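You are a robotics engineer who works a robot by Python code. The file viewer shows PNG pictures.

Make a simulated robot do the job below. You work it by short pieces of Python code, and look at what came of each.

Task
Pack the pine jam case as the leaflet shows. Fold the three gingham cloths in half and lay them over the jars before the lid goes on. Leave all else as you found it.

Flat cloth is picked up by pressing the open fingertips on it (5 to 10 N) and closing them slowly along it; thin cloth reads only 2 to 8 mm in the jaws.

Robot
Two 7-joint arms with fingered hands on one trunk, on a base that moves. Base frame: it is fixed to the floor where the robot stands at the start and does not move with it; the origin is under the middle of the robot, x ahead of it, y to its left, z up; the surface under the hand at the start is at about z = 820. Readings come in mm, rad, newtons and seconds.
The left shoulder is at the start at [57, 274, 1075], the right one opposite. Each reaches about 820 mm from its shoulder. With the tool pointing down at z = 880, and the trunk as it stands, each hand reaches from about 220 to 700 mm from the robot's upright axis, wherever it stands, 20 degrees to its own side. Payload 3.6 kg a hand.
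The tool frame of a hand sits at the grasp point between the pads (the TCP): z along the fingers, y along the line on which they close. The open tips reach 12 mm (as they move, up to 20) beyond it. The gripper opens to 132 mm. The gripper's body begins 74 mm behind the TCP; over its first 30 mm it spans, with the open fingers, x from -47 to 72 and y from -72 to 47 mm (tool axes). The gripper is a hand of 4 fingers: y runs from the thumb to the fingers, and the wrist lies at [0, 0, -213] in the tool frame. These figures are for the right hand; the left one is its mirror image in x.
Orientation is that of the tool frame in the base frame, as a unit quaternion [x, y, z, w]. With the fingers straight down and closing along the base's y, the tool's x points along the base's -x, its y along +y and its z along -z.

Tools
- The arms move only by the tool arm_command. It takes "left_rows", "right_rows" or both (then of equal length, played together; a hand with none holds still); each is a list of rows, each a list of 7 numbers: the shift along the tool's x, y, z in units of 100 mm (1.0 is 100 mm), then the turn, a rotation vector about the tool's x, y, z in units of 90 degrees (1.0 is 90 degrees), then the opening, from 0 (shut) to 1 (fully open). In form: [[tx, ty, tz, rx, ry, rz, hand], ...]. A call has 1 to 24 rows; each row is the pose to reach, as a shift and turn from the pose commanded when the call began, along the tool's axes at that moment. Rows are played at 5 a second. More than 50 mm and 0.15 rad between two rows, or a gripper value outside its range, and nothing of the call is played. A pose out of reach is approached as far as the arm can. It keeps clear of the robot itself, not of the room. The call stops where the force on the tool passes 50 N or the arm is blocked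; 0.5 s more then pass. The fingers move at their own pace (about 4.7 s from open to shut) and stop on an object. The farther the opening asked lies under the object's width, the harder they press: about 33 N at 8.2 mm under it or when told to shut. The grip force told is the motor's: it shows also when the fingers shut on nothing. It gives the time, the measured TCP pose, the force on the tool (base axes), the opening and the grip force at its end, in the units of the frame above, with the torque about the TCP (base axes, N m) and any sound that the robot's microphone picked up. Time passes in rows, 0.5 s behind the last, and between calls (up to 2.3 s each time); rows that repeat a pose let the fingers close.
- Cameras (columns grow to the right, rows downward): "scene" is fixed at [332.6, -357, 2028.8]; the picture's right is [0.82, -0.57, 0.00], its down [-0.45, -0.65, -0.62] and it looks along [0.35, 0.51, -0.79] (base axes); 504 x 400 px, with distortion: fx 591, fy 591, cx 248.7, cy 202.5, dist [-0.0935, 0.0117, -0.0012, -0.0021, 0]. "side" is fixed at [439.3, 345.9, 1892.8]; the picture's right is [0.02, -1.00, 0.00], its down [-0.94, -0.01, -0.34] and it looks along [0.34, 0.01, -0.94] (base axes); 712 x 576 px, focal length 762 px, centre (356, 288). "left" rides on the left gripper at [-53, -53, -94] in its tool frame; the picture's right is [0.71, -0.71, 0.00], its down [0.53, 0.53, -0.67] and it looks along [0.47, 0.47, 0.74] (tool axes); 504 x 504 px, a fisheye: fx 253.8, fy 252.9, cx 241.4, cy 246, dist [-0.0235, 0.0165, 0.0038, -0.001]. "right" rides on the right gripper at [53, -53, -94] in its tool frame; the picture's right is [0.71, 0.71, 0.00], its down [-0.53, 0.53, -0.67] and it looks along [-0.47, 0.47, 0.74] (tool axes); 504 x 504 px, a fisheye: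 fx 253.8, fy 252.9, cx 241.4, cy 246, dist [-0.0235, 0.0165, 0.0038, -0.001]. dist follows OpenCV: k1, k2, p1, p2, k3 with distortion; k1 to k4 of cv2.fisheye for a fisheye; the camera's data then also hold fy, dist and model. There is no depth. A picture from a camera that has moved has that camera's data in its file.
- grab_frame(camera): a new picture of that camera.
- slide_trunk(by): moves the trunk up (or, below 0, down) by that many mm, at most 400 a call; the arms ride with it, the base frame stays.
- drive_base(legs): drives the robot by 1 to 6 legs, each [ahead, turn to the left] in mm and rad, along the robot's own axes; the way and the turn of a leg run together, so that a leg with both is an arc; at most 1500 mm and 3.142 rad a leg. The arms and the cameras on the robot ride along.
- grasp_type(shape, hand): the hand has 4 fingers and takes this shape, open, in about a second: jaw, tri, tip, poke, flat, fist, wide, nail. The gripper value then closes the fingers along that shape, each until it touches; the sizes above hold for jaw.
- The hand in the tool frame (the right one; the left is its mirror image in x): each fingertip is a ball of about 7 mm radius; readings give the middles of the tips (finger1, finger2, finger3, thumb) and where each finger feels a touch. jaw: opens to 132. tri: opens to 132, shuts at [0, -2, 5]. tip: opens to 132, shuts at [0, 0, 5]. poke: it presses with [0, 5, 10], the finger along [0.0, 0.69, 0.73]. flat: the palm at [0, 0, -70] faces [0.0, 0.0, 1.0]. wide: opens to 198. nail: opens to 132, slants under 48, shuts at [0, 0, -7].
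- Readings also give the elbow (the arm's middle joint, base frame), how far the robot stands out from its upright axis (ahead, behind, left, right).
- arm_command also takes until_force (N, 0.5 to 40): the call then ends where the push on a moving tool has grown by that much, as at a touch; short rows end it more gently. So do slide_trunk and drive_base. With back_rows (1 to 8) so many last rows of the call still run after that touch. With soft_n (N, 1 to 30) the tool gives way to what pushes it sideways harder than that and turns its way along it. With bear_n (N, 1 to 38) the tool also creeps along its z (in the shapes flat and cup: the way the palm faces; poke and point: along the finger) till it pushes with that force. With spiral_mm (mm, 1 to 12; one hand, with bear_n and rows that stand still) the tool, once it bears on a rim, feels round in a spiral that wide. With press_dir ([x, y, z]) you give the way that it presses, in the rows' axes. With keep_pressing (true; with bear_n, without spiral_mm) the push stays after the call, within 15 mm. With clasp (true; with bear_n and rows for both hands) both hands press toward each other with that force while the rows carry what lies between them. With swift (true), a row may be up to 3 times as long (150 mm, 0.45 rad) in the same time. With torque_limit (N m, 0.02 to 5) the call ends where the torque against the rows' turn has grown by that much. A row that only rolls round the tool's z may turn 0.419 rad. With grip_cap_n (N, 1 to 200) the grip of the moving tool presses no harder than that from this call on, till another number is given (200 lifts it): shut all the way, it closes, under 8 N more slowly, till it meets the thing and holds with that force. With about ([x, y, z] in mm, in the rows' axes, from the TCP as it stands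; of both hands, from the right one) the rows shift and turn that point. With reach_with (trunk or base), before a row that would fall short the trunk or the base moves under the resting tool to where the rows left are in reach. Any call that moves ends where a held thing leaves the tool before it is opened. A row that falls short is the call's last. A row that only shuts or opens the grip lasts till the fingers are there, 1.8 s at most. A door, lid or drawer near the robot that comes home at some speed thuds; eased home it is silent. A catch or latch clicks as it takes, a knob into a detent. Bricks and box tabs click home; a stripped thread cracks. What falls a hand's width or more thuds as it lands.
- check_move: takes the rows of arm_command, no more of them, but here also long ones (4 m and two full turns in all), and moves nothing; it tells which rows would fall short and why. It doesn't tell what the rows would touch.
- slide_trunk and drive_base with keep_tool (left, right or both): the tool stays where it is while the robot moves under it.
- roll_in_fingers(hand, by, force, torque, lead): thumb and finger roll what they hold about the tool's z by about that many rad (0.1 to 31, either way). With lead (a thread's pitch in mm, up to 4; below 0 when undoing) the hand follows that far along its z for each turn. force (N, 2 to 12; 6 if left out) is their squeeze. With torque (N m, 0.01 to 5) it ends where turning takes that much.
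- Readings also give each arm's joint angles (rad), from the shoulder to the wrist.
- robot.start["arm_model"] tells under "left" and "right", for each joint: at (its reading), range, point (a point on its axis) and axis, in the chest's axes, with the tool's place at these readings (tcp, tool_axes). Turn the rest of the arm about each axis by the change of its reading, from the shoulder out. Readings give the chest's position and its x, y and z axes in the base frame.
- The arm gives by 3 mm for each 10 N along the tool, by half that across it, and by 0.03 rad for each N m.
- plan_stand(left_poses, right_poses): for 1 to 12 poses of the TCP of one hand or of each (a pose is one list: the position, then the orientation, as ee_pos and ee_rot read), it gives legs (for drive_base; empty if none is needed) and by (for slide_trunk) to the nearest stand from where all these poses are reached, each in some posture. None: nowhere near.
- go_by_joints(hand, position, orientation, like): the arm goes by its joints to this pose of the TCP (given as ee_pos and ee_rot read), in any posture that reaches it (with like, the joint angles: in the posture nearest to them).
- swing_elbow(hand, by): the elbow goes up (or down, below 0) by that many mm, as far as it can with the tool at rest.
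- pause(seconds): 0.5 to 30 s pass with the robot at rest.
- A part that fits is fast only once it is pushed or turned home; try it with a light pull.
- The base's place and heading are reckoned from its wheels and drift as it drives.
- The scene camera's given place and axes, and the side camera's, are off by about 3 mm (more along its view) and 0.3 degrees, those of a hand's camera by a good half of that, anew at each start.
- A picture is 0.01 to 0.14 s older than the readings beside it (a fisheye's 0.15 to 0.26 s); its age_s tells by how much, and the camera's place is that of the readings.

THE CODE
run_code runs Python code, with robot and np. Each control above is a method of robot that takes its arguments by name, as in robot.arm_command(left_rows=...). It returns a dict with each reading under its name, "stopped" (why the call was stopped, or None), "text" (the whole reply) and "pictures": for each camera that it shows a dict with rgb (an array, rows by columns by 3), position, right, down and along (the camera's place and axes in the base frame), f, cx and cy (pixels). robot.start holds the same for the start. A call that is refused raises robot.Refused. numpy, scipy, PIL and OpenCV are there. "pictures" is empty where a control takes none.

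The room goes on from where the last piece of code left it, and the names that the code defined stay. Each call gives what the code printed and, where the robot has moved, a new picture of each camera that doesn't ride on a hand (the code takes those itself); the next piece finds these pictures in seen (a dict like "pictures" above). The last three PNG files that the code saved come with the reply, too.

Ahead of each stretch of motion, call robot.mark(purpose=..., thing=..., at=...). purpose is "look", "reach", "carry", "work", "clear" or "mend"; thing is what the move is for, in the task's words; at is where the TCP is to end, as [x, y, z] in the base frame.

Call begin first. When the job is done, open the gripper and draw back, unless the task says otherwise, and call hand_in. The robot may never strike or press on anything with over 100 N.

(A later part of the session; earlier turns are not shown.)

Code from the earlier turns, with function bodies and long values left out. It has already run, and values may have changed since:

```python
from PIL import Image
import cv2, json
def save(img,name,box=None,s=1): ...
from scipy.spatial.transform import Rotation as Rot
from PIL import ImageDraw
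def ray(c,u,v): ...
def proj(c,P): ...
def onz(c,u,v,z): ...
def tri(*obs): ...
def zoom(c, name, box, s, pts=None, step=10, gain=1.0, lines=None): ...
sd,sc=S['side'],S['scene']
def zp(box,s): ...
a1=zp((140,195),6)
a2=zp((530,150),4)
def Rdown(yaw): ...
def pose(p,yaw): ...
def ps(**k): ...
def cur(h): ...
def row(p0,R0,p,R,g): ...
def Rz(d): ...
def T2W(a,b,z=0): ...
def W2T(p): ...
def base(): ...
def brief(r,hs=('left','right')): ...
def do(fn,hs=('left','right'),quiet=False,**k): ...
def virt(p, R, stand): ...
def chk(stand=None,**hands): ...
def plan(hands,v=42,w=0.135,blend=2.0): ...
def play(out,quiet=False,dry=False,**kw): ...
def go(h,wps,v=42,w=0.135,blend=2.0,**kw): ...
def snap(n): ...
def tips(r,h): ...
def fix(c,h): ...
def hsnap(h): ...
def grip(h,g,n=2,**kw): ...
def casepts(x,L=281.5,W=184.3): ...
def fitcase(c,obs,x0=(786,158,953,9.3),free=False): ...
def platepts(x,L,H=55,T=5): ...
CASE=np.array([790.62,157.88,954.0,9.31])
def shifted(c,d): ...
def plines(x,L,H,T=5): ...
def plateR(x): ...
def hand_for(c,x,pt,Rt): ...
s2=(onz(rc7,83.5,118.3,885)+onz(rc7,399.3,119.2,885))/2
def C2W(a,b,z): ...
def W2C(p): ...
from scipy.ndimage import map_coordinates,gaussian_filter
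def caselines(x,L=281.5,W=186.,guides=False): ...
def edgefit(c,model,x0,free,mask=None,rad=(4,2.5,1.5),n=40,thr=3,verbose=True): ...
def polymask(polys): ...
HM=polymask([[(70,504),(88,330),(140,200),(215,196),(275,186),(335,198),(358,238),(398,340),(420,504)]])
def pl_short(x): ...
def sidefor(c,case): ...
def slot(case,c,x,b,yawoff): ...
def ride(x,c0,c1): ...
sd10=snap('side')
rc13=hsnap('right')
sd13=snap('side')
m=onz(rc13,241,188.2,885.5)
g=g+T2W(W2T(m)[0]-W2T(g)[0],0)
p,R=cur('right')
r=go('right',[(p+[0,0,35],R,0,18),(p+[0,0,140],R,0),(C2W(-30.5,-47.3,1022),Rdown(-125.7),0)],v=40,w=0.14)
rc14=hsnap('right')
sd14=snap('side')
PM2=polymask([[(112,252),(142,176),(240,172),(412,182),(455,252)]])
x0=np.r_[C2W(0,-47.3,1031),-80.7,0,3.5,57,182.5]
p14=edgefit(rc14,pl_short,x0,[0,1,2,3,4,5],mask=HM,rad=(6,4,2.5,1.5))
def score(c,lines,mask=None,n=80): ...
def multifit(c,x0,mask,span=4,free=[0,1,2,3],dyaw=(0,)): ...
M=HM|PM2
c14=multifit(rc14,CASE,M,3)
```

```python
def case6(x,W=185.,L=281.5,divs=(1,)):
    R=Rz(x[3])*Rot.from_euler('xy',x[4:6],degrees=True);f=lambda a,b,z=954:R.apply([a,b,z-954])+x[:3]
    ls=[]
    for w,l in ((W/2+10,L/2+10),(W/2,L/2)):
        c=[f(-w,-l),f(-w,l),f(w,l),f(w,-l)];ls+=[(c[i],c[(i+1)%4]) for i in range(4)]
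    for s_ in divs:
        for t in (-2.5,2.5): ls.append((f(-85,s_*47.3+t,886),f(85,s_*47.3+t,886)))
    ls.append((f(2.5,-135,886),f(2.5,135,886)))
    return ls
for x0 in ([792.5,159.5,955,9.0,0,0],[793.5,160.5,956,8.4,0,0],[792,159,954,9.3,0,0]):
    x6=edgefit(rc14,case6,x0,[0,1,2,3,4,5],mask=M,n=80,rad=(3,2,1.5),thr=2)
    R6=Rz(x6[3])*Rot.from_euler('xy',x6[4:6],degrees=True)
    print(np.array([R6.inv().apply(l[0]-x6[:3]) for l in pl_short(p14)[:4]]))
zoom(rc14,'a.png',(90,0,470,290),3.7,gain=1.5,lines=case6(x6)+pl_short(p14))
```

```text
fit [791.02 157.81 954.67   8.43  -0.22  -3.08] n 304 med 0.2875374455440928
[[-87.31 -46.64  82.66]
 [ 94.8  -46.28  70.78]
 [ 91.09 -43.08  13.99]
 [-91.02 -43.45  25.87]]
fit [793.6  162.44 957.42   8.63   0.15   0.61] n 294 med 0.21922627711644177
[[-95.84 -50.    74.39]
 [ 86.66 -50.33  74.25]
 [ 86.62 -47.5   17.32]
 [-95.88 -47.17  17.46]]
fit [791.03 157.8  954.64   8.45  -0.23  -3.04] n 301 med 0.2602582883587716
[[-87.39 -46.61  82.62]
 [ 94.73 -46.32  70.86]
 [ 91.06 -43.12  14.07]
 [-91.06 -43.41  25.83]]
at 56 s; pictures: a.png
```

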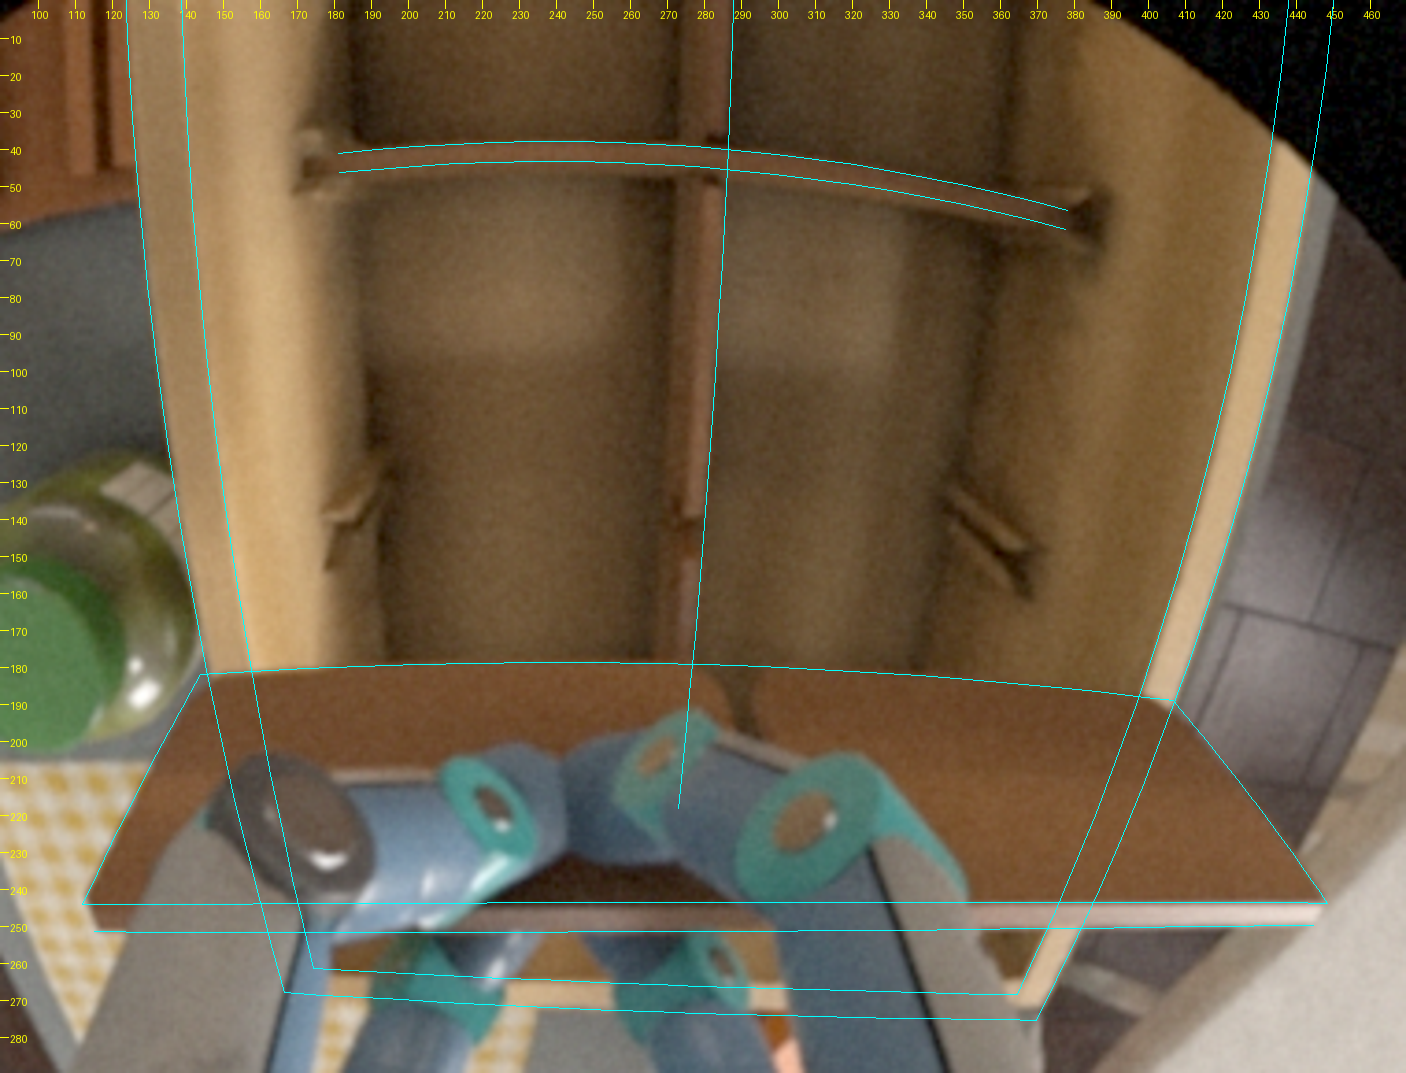

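```python
def rect(c,z,cen,yaw,ha,hb,name,s=4,gain=1.4,marks=()):
    # top view on plane z: picture up = +a, left = +b
    A_,B_=np.meshgrid(np.arange(ha,-ha,-1/s),np.arange(hb,-hb,-1/s),indexing='ij')
    Pq=Rz(yaw).apply(np.c_[A_.ravel(),B_.ravel(),0*A_.ravel()])+[cen[0],cen[1],z]
    q=proj(c,Pq).reshape(*A_.shape,2).astype(np.float32)
    im=cv2.remap(c['rgb'],q[...,0],q[...,1],cv2.INTER_CUBIC)
    I=Image.fromarray(np.clip(255*(im/255.)**(1/gain),0,255).astype(np.uint8));d=ImageDraw.Draw(I)
    st=10 if s>=3 else 20
    for a_ in range(-int(ha)//st*st,int(ha)+1,st): y=(ha-a_)*s;d.line([0,y,8,y],fill=(255,255,0));d.text((10,y-5),str(a_),fill=(255,255,0))
    for b_ in range(-int(hb)//st*st,int(hb)+1,st): x=(hb-b_)*s;d.line([x,0,x,8],fill=(255,255,0));d.text((x-8,9),str(b_),fill=(255,255,0))
    for m in marks:
        if len(m)==3: d.ellipse([(hb-m[1]-m[2])*s,(ha-m[0]-m[2])*s,(hb-m[1]+m[2])*s,(ha-m[0]+m[2])*s],outline=(0,255,255))
        else: d.line([(hb-m[1])*s,(ha-m[0])*s,(hb-m[3])*s,(ha-m[2])*s],fill=(0,255,255))
    if name: I.save(name)
    return im
box=lambda w,l:[(-w,-l,-w,l),(-w,l,w,l),(w,l,w,-l),(w,-l,-w,-l)]
rect(rc14,954.5,(792.6,159.5),9.0,125,170,'a.png',marks=box(92.5,140.75)+box(102.5,150.75))
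cs=np.array([792.07,155.92,954.17])
for zt in (1030,1032):
    print(Rz(-9.25).apply(onz(sd14,538.5,188.3,zt)-cs),Rz(-9.25).apply(onz(sd14,573,324.5,zt)-cs))
print('first one, at touch:',Rz(-9.25).apply(onz(sd10,460,206.8,1002.5)-cs),Rz(-9.25).apply(onz(sd10,489,341.5,999)-cs))
zoom(sd14,'b.png',(520,180,560,220),20,gain=1.5,step=5);zoom(sd14,'c.png',(550,310,590,350),20,gain=1.8,step=5)
```

```text
[ 89.96 -48.76  75.83] [-91.93 -48.56  75.83]
[ 89.01 -48.08  77.83] [-92.46 -47.88  77.83]
first one, at touch: [91.58 48.33 48.33] [-90.08  47.27  44.83]
at 56 s; pictures: a.png, b.png, c.png
```

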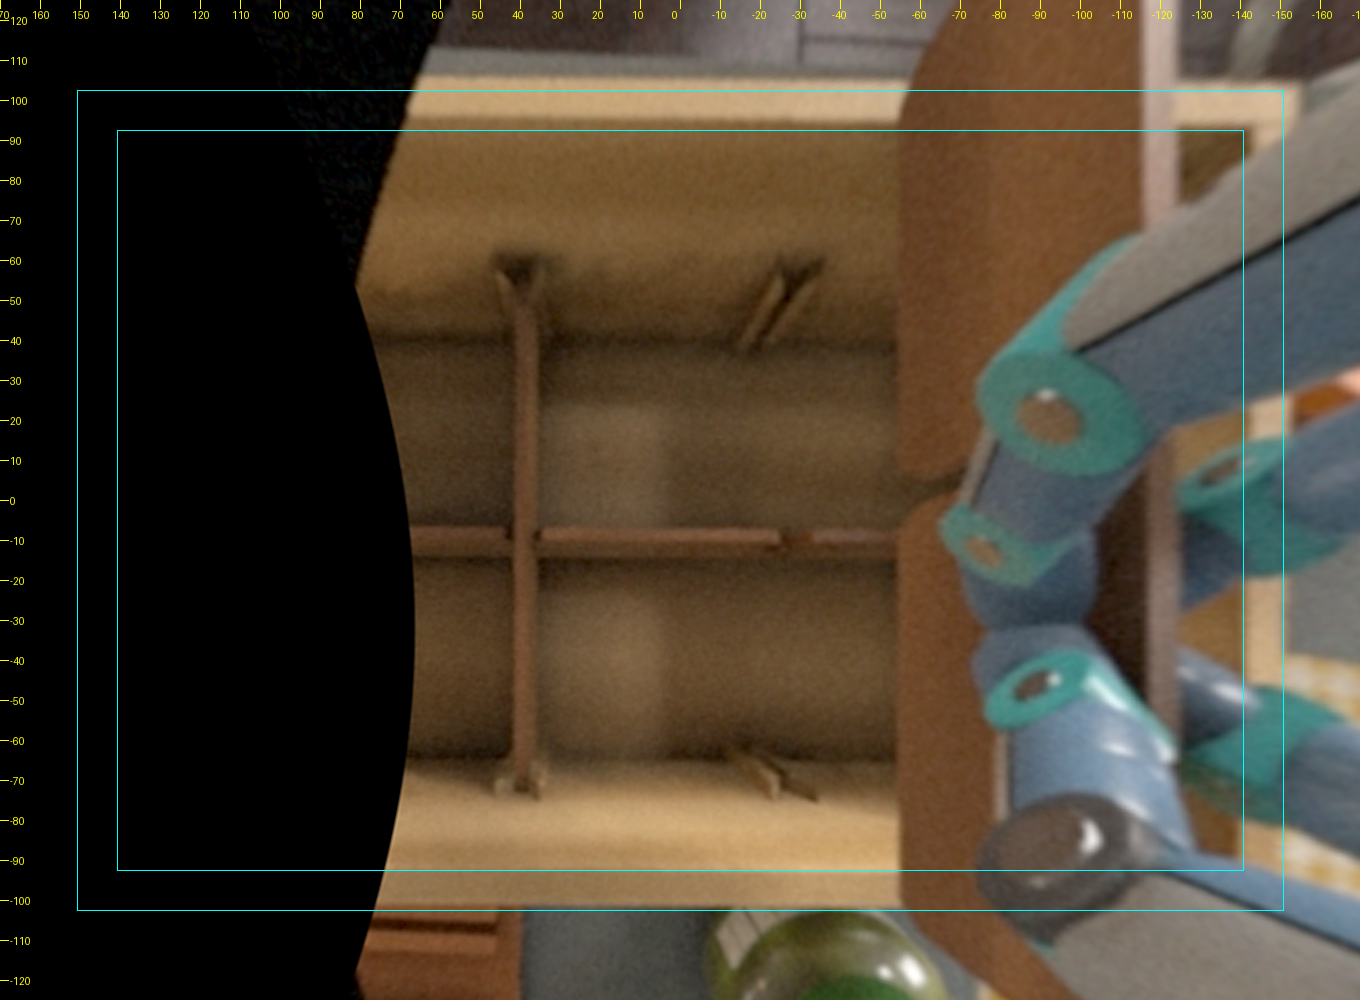

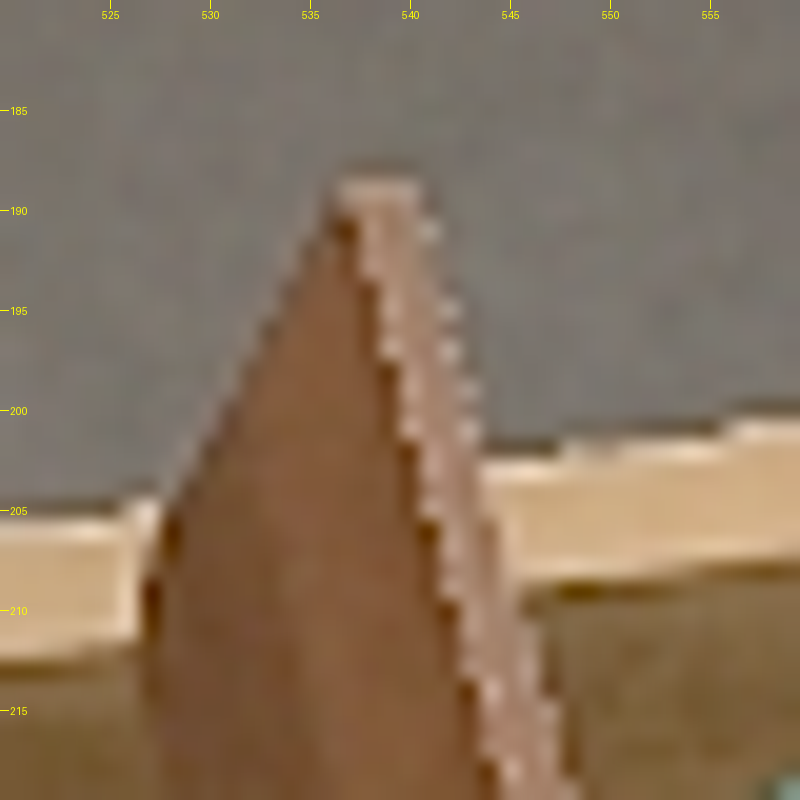

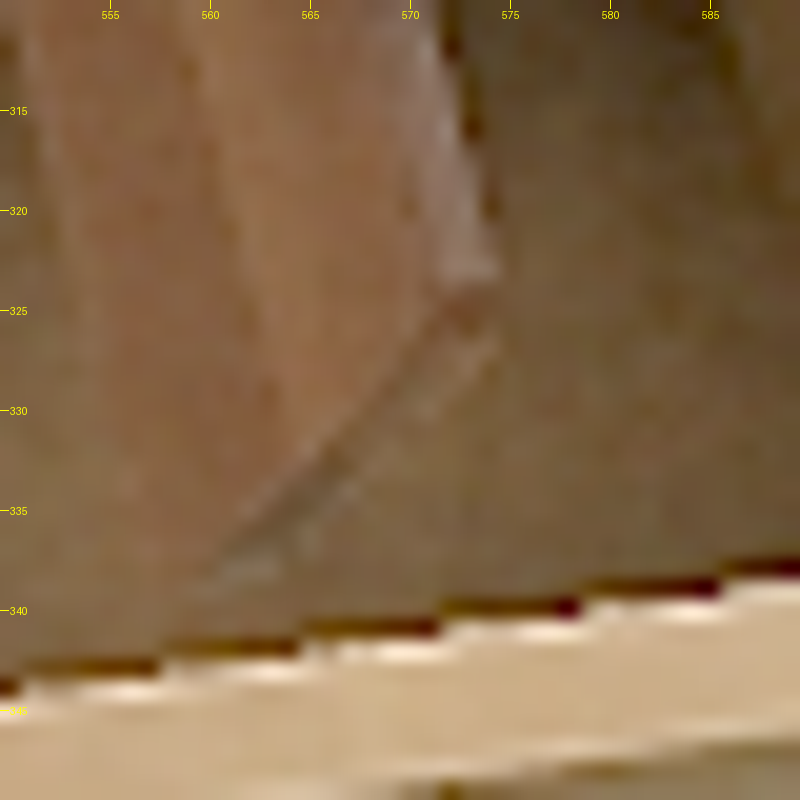

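```python
cc=np.r_[p14[:3]-Rz(8.9).apply([-2.0,-49.3,0]),8.8];cc[2]=954
px=p14.copy();px[4]=-1.0
hp=slot(cc,rc14,px,-47.3,-90);print(hp(1022)[0])
r=go('right',[(*hp(1020),0),(*hp(960),0)],v=8,w=0.04,blend=1.5,until_force=6)
rc15=hsnap('right');zoom(rc15,'a.png',(70,20,500,330),3.2,gain=1.6,step=20)
```

```text
[ 769.25  107.98 1011.4 ]
rows 11
t 59.4 stopped: None
right [768.9, 107.7, 949.2] yaw/tilts [-125.51   -1.36   -2.14] F [0.1, -0.2, -0.1] T [0.03, 0.03, -0.01] gap 4.2 gf 32.3 q [2.128, 1.328, -2.084, 1.613, 2.04, -1.353, 1.915] elb [660.1, -149.9, 1220.0]
  > right_touch: [[4.7, 3.0, 8.3], [2.6, 6.8, 6.7], [-6.0, -3.1, 7.2], [-2.4, -3.8, 3.6]]
  > right joints allow a turn about the tool's z of: [1.222, -4.887]
at 59 s; pictures: scene, side, a.png
```

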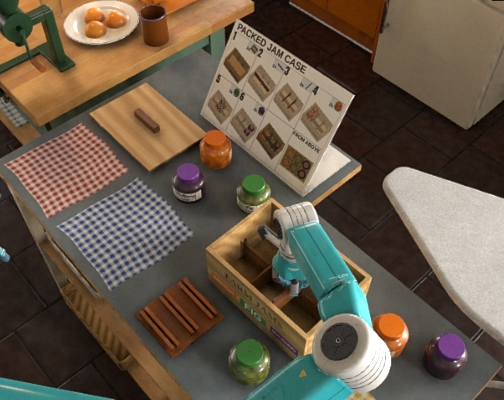

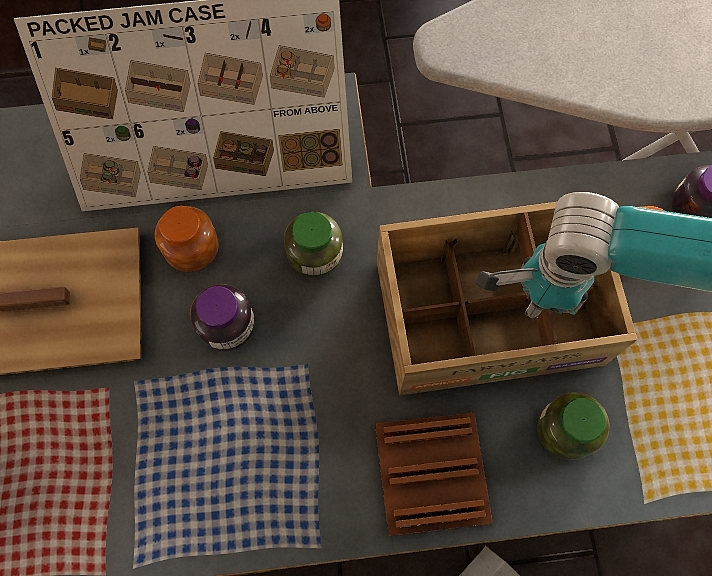

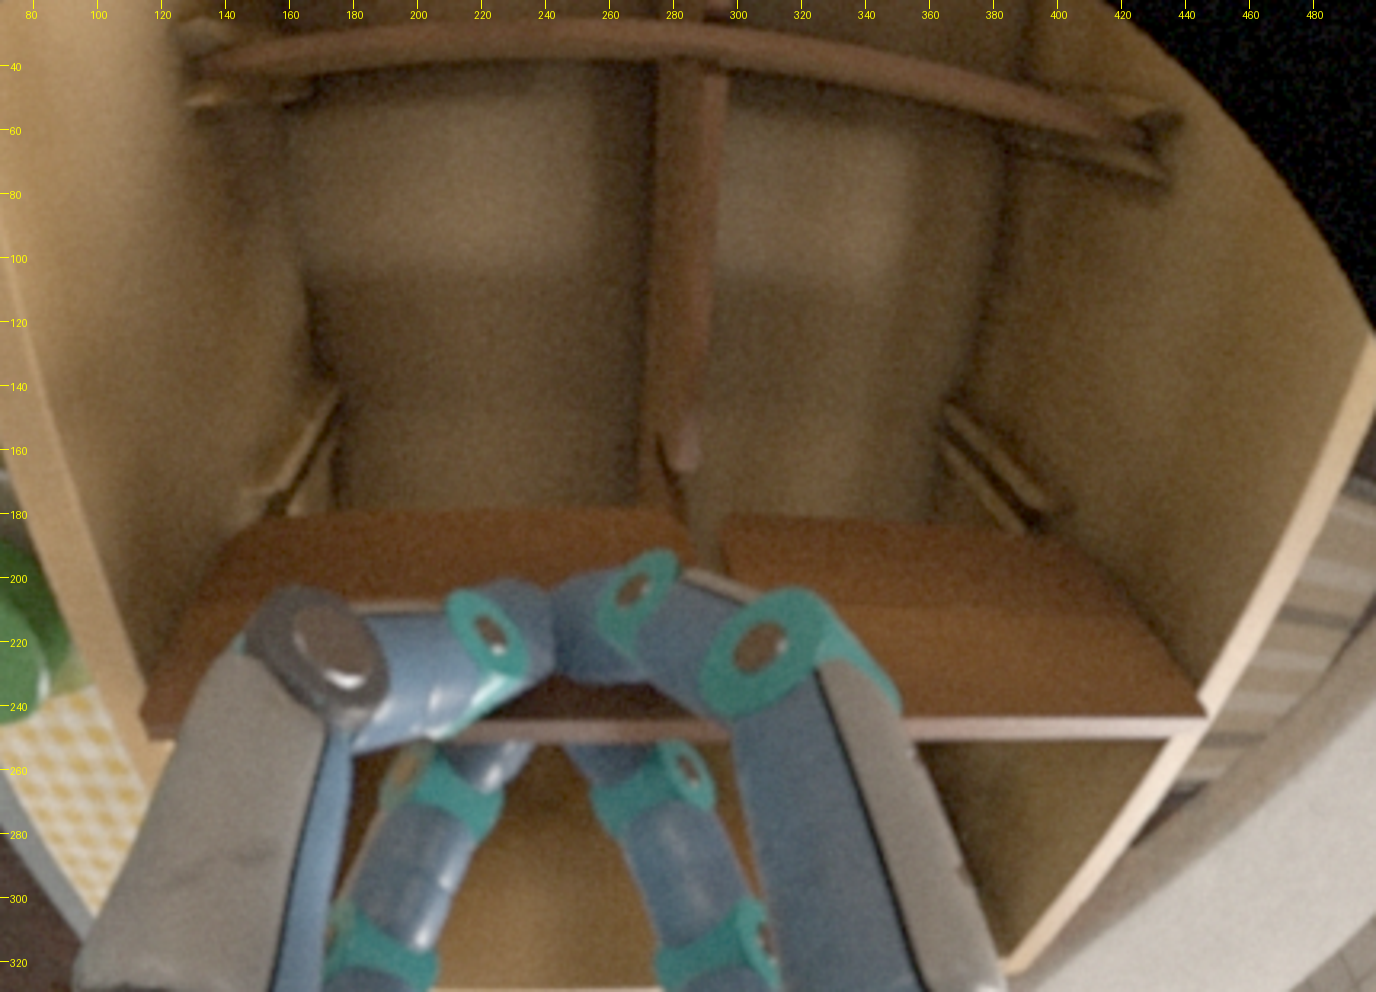

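```python
r=go('right',[(*hp(897),0,8),(*hp(879),0,3)],blend=1.5,until_force=7)
rc16=hsnap('right');zoom(rc16,'a.png',(70,20,500,330),3.2,gain=1.7,step=20)
```

```text
rows 16
t 63.7 stopped: stopped in row 15 (right hand): the force on the tool changed by as much as was asked; the commanded pose now lies on the row's line, as far along as the tool got
right [769.5, 107.0, 877.7] yaw/tilts [-125.37   -1.77   -2.44] F [-0.9, -2.6, 1.8] T [0.0, 0.01, 0.08] gap 4.2 gf 33.0 q [2.011, 1.293, -2.129, 1.658, 1.976, -1.183, 1.953] elb [671.1, -137.9, 1198.0]
  > right_touch: [[5.6, 3.1, 9.6], [3.6, 6.0, 7.3], [-7.7, -3.4, 7.1], [-2.3, -4.1, 4.3]]
  > right joints allow a turn about the tool's z of: [1.047, -4.887]
  > stopped in row 15 (right hand): the force on the tool changed by as much as was asked; the commanded pose now lies on the row's line, as far along as the tool got
at 64 s; pictures: scene, side, a.png
```

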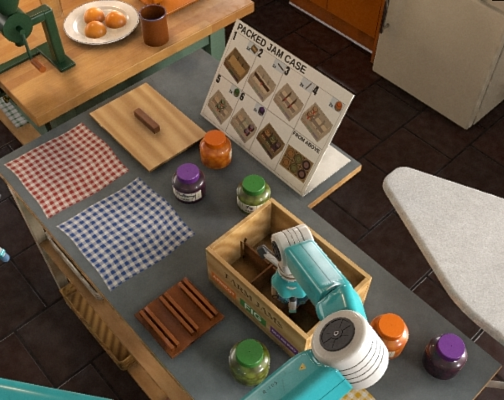

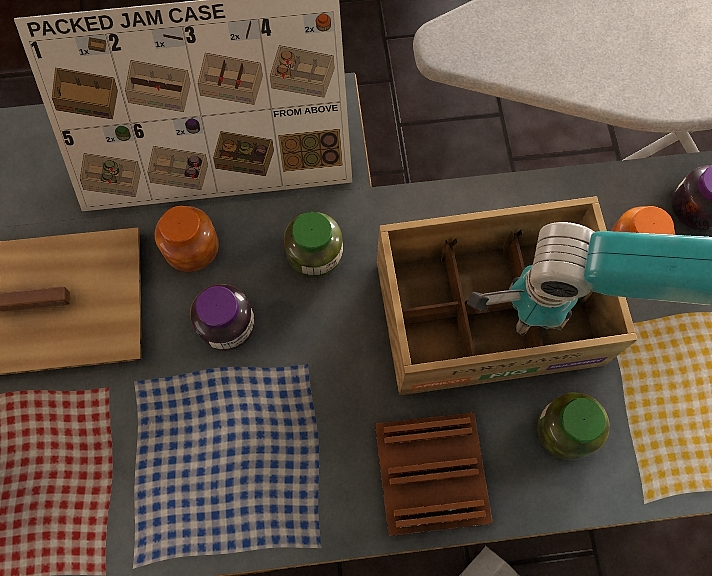

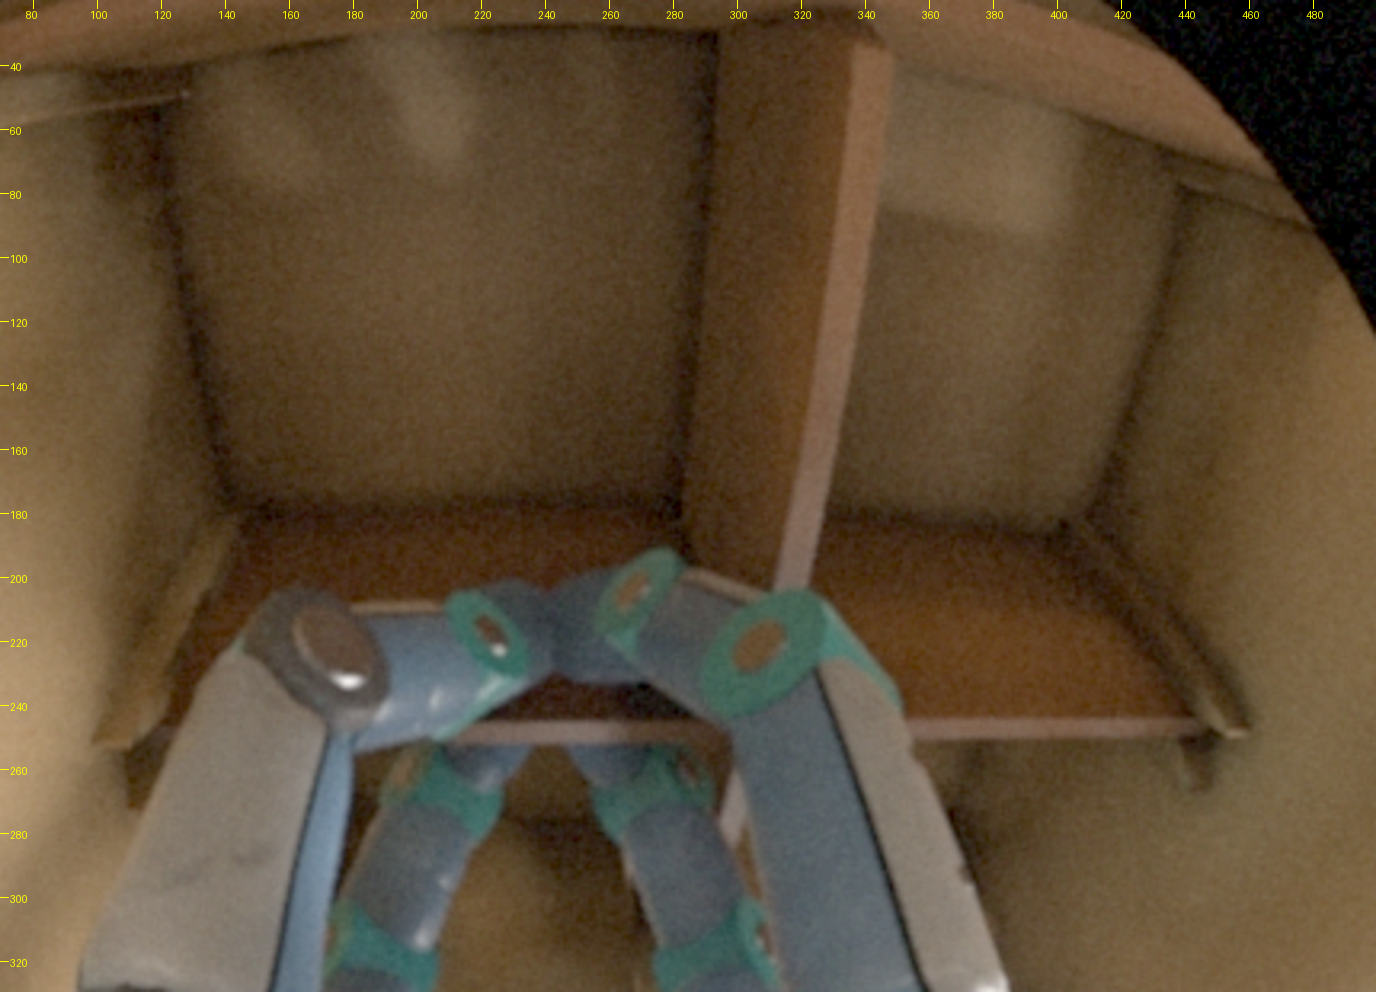

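```python
J={}
for n,q in [('O1',a1(235,171)),('G1',a1(1031,207)),('P1',a1(459,662)),('O2',a2(495,294)),('G2',a2(216,1078))]:
    J[n]=onz(sd,*q,907)+[-1.5,2,0];print(n,J[n])
robot.mark(purpose='clear',thing='second short divider',at=list(C2W(-30,-47,990)))
r=grip('right',0.17,1,quiet=True)
p,R=cur('right');g=J['O2']
robot.mark(purpose='reach',thing='orange jar',at=[g[0],g[1],903])
r=go('right',[(p+[0,0,35],R,0.2,25),(p+[3,-3,112],Rdown(-120),0.32),((g[0]-15,g[1]+20,990),Rdown(-85),0.6),((g[0],g[1],945),Rdown(-80.7),0.62,30)],v=40,w=0.14)
rc17=hsnap('right');zoom(rc17,'a.png',(100,70,400,330),4.5,gain=1.3,pts=[g])
sd17=snap('side');zoom(sd17,'b.png',(365,180,655,405),4.5,gain=1.5)
```

```text
O1 [888.13 606.92 907.  ]
G1 [881.79 418.21 907.  ]
P1 [766.51 544.3  907.  ]
O2 [898.77 -66.96 907.  ]
G2 [618.16  55.95 907.  ]
right [[17.0, 0.4, 4.8], [0.7, 16.4, 4.1], [-17.4, -0.4, 4.3], [0.2, -18.1, 4.5]]
rows 14
t 68.5 stopped: None
right [900.9, -67.4, 945.0] yaw/tilts [-81.24   0.39  -0.27] F [0.0, 0.3, -0.2] T [-0.03, 0.0, 0.0] gap 80.7 gf 0.1 q [1.932, 1.588, -2.026, 1.204, 2.011, -1.471, 0.522] elb [660.0, -226.8, 1178.1]
  > right joints allow a turn about the tool's z of: [2.443, -3.491]
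at 68 s; pictures: scene, side, a.png, b.png
```

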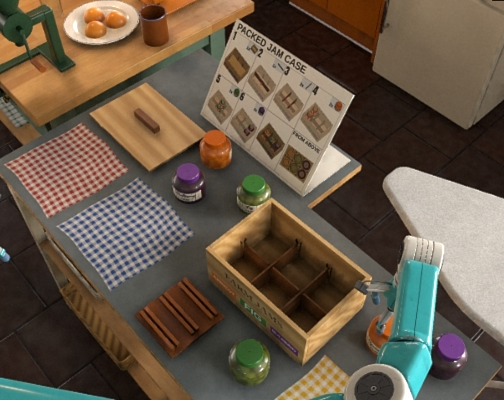

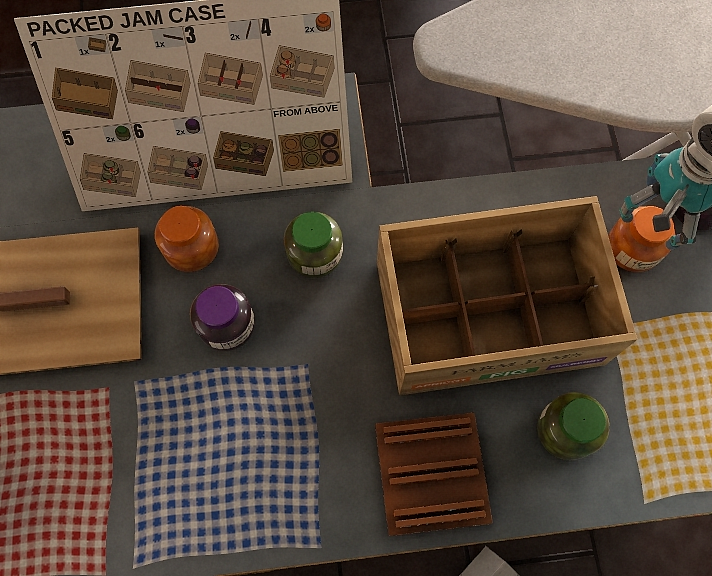

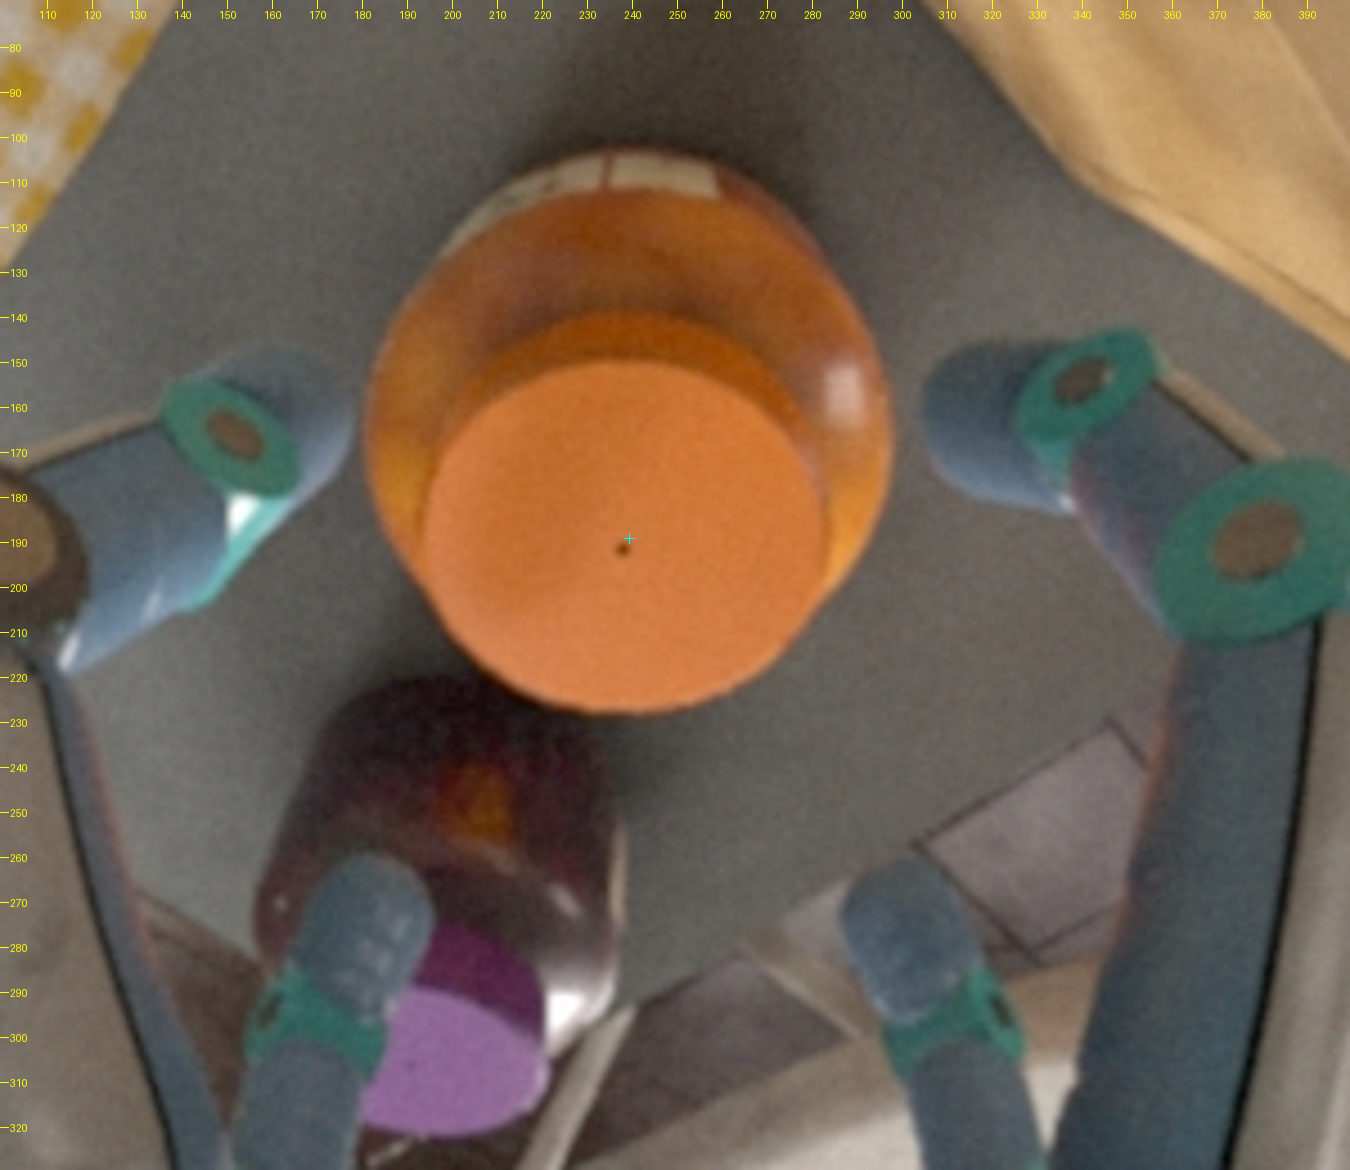

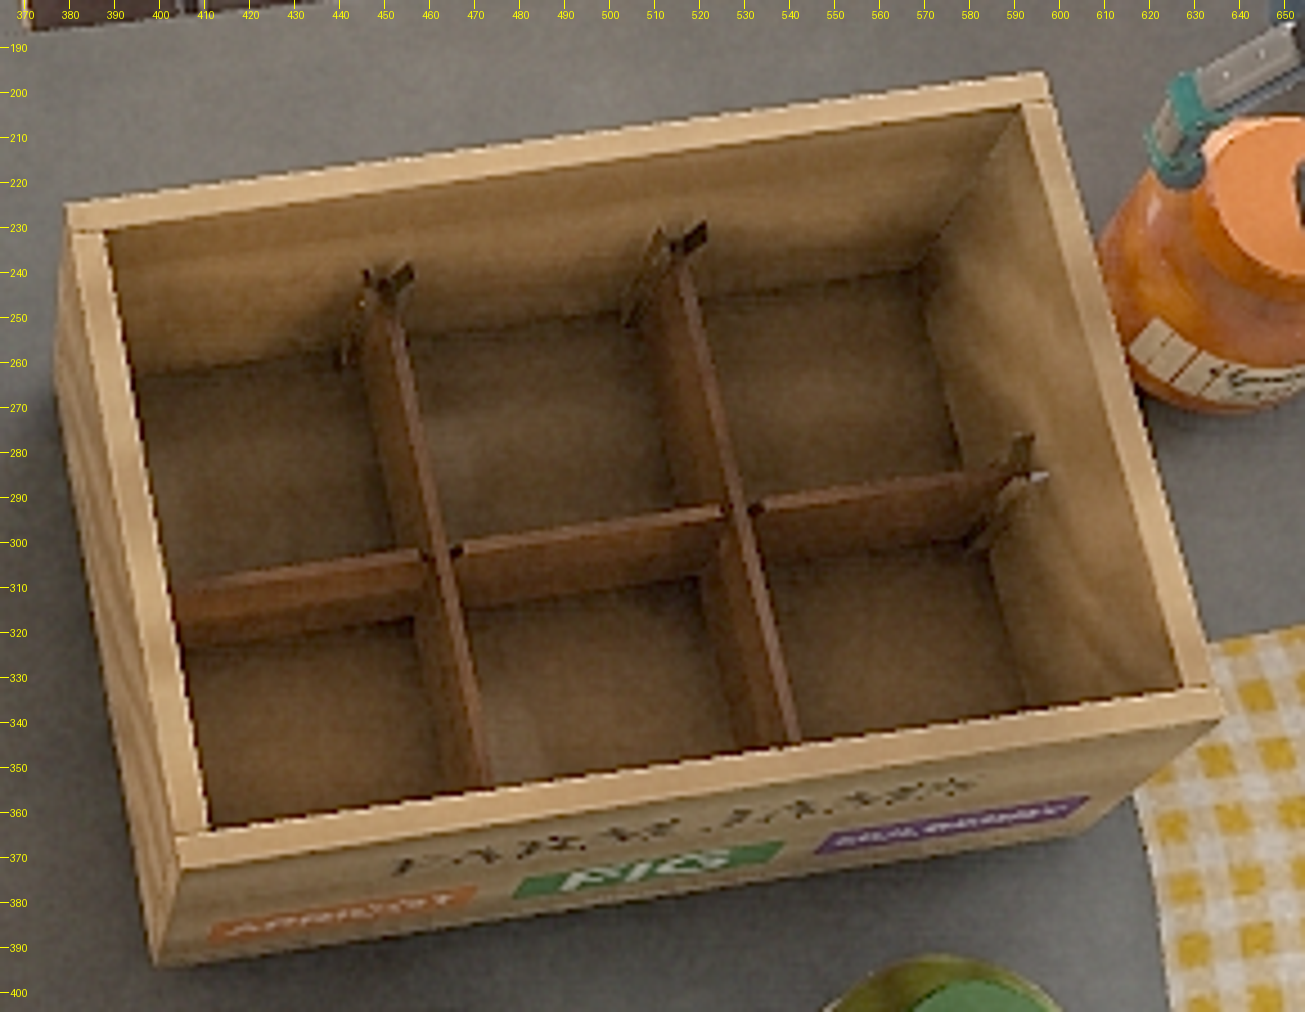

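```python
for z in (903,905,907,909,911):
    c_=onz(rc17,237.8,191.5,z)
    print(z,c_,'dia',np.linalg.norm(onz(rc17,193.8,190,z)-onz(rc17,283.5,191,z)),np.linalg.norm(onz(rc17,238,149.5,z)-onz(rc17,238,228.3,z)),
      'side dia',np.linalg.norm(onz(sd,*a1(916,207),z)-onz(sd,*a1(1148,207),z)))
c_=onz(rc17,237.8,191.5,907)
for z in (895,892,889,886): print('cap low',z,np.linalg.norm((onz(rc17,238.5,138.7,z)-c_)[:2]))
def silh(c,u,v,cen):
    o,d=ray(c,u,v);n=np.array([-d[1],d[0]])/np.hypot(*d[:2]);return abs((o[:2]-cen[:2])@n)
print('body radius',silh(rc17,181,165,c_),silh(rc17,297.7,165,c_),silh(rc17,186,145,c_),silh(rc17,293,145,c_))
print('side body',[silh(sd,*a1(*q),onz(sd,*a1(1031,207),907)) for q in [(864,250),(1218,290)]])
print('P2',onz(rc17,190.5,306,907))
```

```text
903 [901.22 -70.07 903.  ] dia 54.92125299231805 55.982081357416625 side dia 54.97203263787961
905 [900.34 -69.36 905.  ] dia 54.109364673016145 55.15451105506651 side dia 54.860955586681676
907 [899.45 -68.66 907.  ] dia 53.29747635371422 54.326940752716396 side dia 54.74987853548369
909 [898.57 -67.96 909.  ] dia 52.485588034412295 53.499370450366456 side dia 54.6388014842857
911 [897.69 -67.26 911.  ] dia 51.673699715110374 52.67180014801635 side dia 54.52772443308771
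cap low 895 29.19086155386953
cap low 892 28.25208017350344
cap low 889 27.313361864631105
cap low 886 26.374713361700053
body radius 36.7825949210139 38.37726620348107 40.18096610085005 41.341115728584505
side body [np.float64(40.5484552898884), np.float64(43.26056752656654)]
P2 [ 968.1  -174.55  907.  ]
at 68 s; pictures: none, as the robot has not moved
```

```python
g=np.array([900.4,-69.4,900.5])
r=go('right',[(g+[0,0,20],Rdown(-80.7),0.58),(g,Rdown(-80.7),0.54)],v=18)
r=grip('right',0.30,2)
rc18=hsnap('right');zoom(rc18,'a.png',(100,70,400,330),4.5,gain=1.3)
```

```text
rows 5
t 69.9 stopped: None
right [901.1, -69.7, 900.5] yaw/tilts [-80.18  -0.34  -0.13] F [0.1, 0.1, -0.1] T [-0.02, 0.01, 0.0] gap 71.2 gf 0.0 q [1.88, 1.587, -2.091, 1.258, 2.03, -1.335, 0.513] elb [663.1, -227.9, 1169.1]
  > right joints allow a turn about the tool's z of: [2.443, -3.491]
t 71.7 stopped: None
right [900.3, -69.9, 899.9] yaw/tilts [-80.18  -0.26  -0.22] F [-0.1, -0.2, -2.1] T [0.04, -0.01, 0.0] gap 52.9 gf 32.8 q [1.881, 1.592, -2.091, 1.265, 2.025, -1.335, 0.517] elb [663.0, -228.6, 1169.0]
  > left_mean force: [0.22, -0.03, -0.11]
  > right_mean force: [-0.06, 0.1, -0.2]
  > right_touch: [[27.9, 0.1, 4.2], [0.7, 28.3, 3.6], [-30.1, 0.6, 4.3], [-0.1, -27.3, 4.7]]
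  > right joints allow a turn about the tool's z of: [2.443, -3.491]
right [[30.7, 0.0, 4.2], [0.1, 30.9, 4.0], [-32.4, -0.3, 3.7], [-0.1, -30.3, 4.2]]
at 72 s; pictures: scene, side, a.png
```

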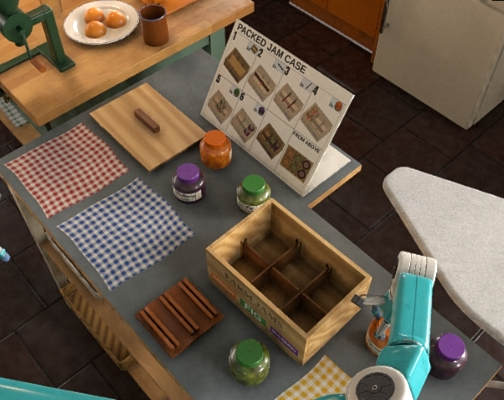

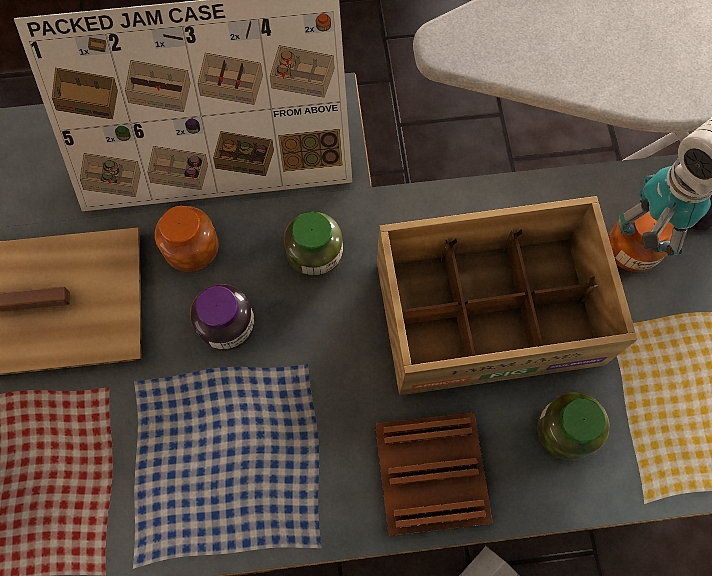

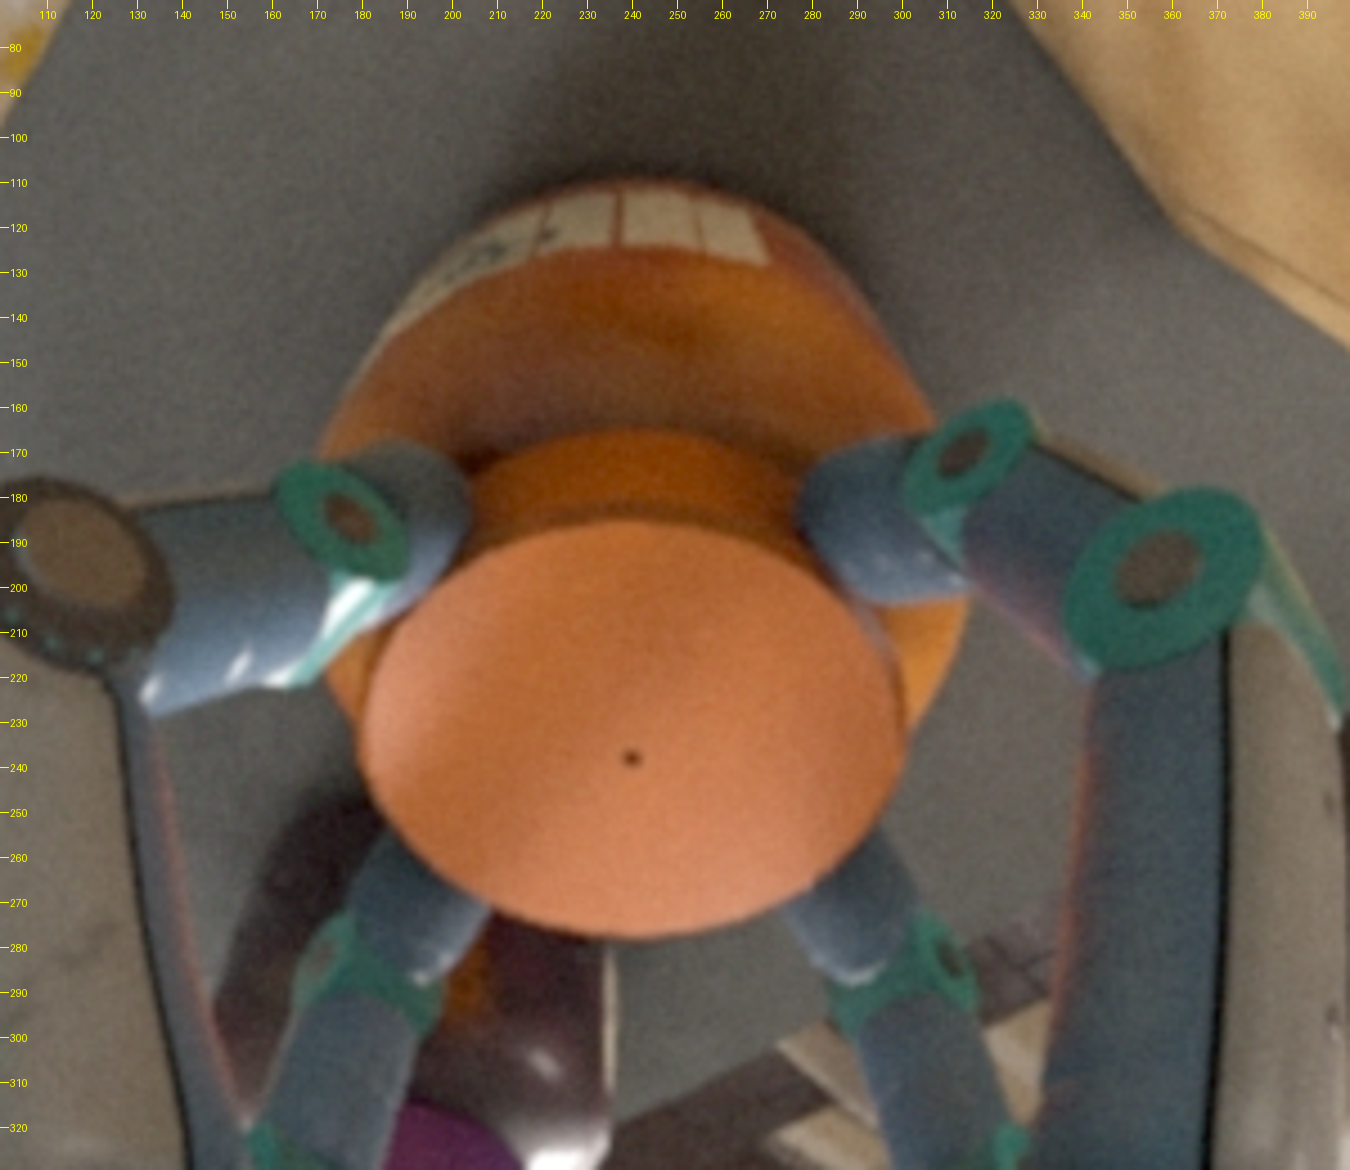

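```python
robot.mark(purpose='carry',thing='orange jar',at=list(C2W(-47.5,95,908)))
p,R=cur('right')
wp=[(p+[0,0,25],R,0.3,20),(p+[-4,0,152],R,0.3),(C2W(-47.5,95,1048),Rdown(-35.7),0.3)]
out=plan({'right':wp},v=38);rr=play(out,dry=True)
if 'every row is in reach' in rr['text']:
    r=play(out)
    rc19=hsnap('right');sd19=snap('side')
    JM=polymask([[(165,100),(315,100),(320,280),(160,280)],[(60,504),(70,190),(150,160),(340,150),(405,200),(420,504)]])
    c19=multifit(rc19,CASE,JM,3)
    zoom(rc19,'a.png',(0,0,504,400),2.8,gain=1.4,step=20,lines=caselines(c19))
    zoom(sd19,'b.png',(365,180,655,405),4.5,gain=1.5)
```

```text
every row is in reach
rows 16
t 75.3 stopped: None
right [730.0, 244.9, 1051.1] yaw/tilts [-35.89  -0.03   0.47] F [0.1, -0.1, -5.0] T [0.02, 0.02, 0.0] gap 52.9 gf 33.1 q [2.122, 0.946, -1.817, 1.131, 2.155, -1.618, 0.386] elb [636.1, -30.9, 1233.9]
  > right_touch: [[28.0, 0.1, 3.8], [0.7, 27.9, 3.6], [-29.5, 0.7, 3.8], [0.5, -28.2, 4.0]]
  > right joints allow a turn about the tool's z of: [2.793, -3.491]
7521 [790.33 160.08 952.26   9.35]
7498 [790.33 160.07 952.27   9.36]
7497 [790.34 160.03 952.22   9.35]
at 75 s; pictures: scene, side, a.png, b.png
```

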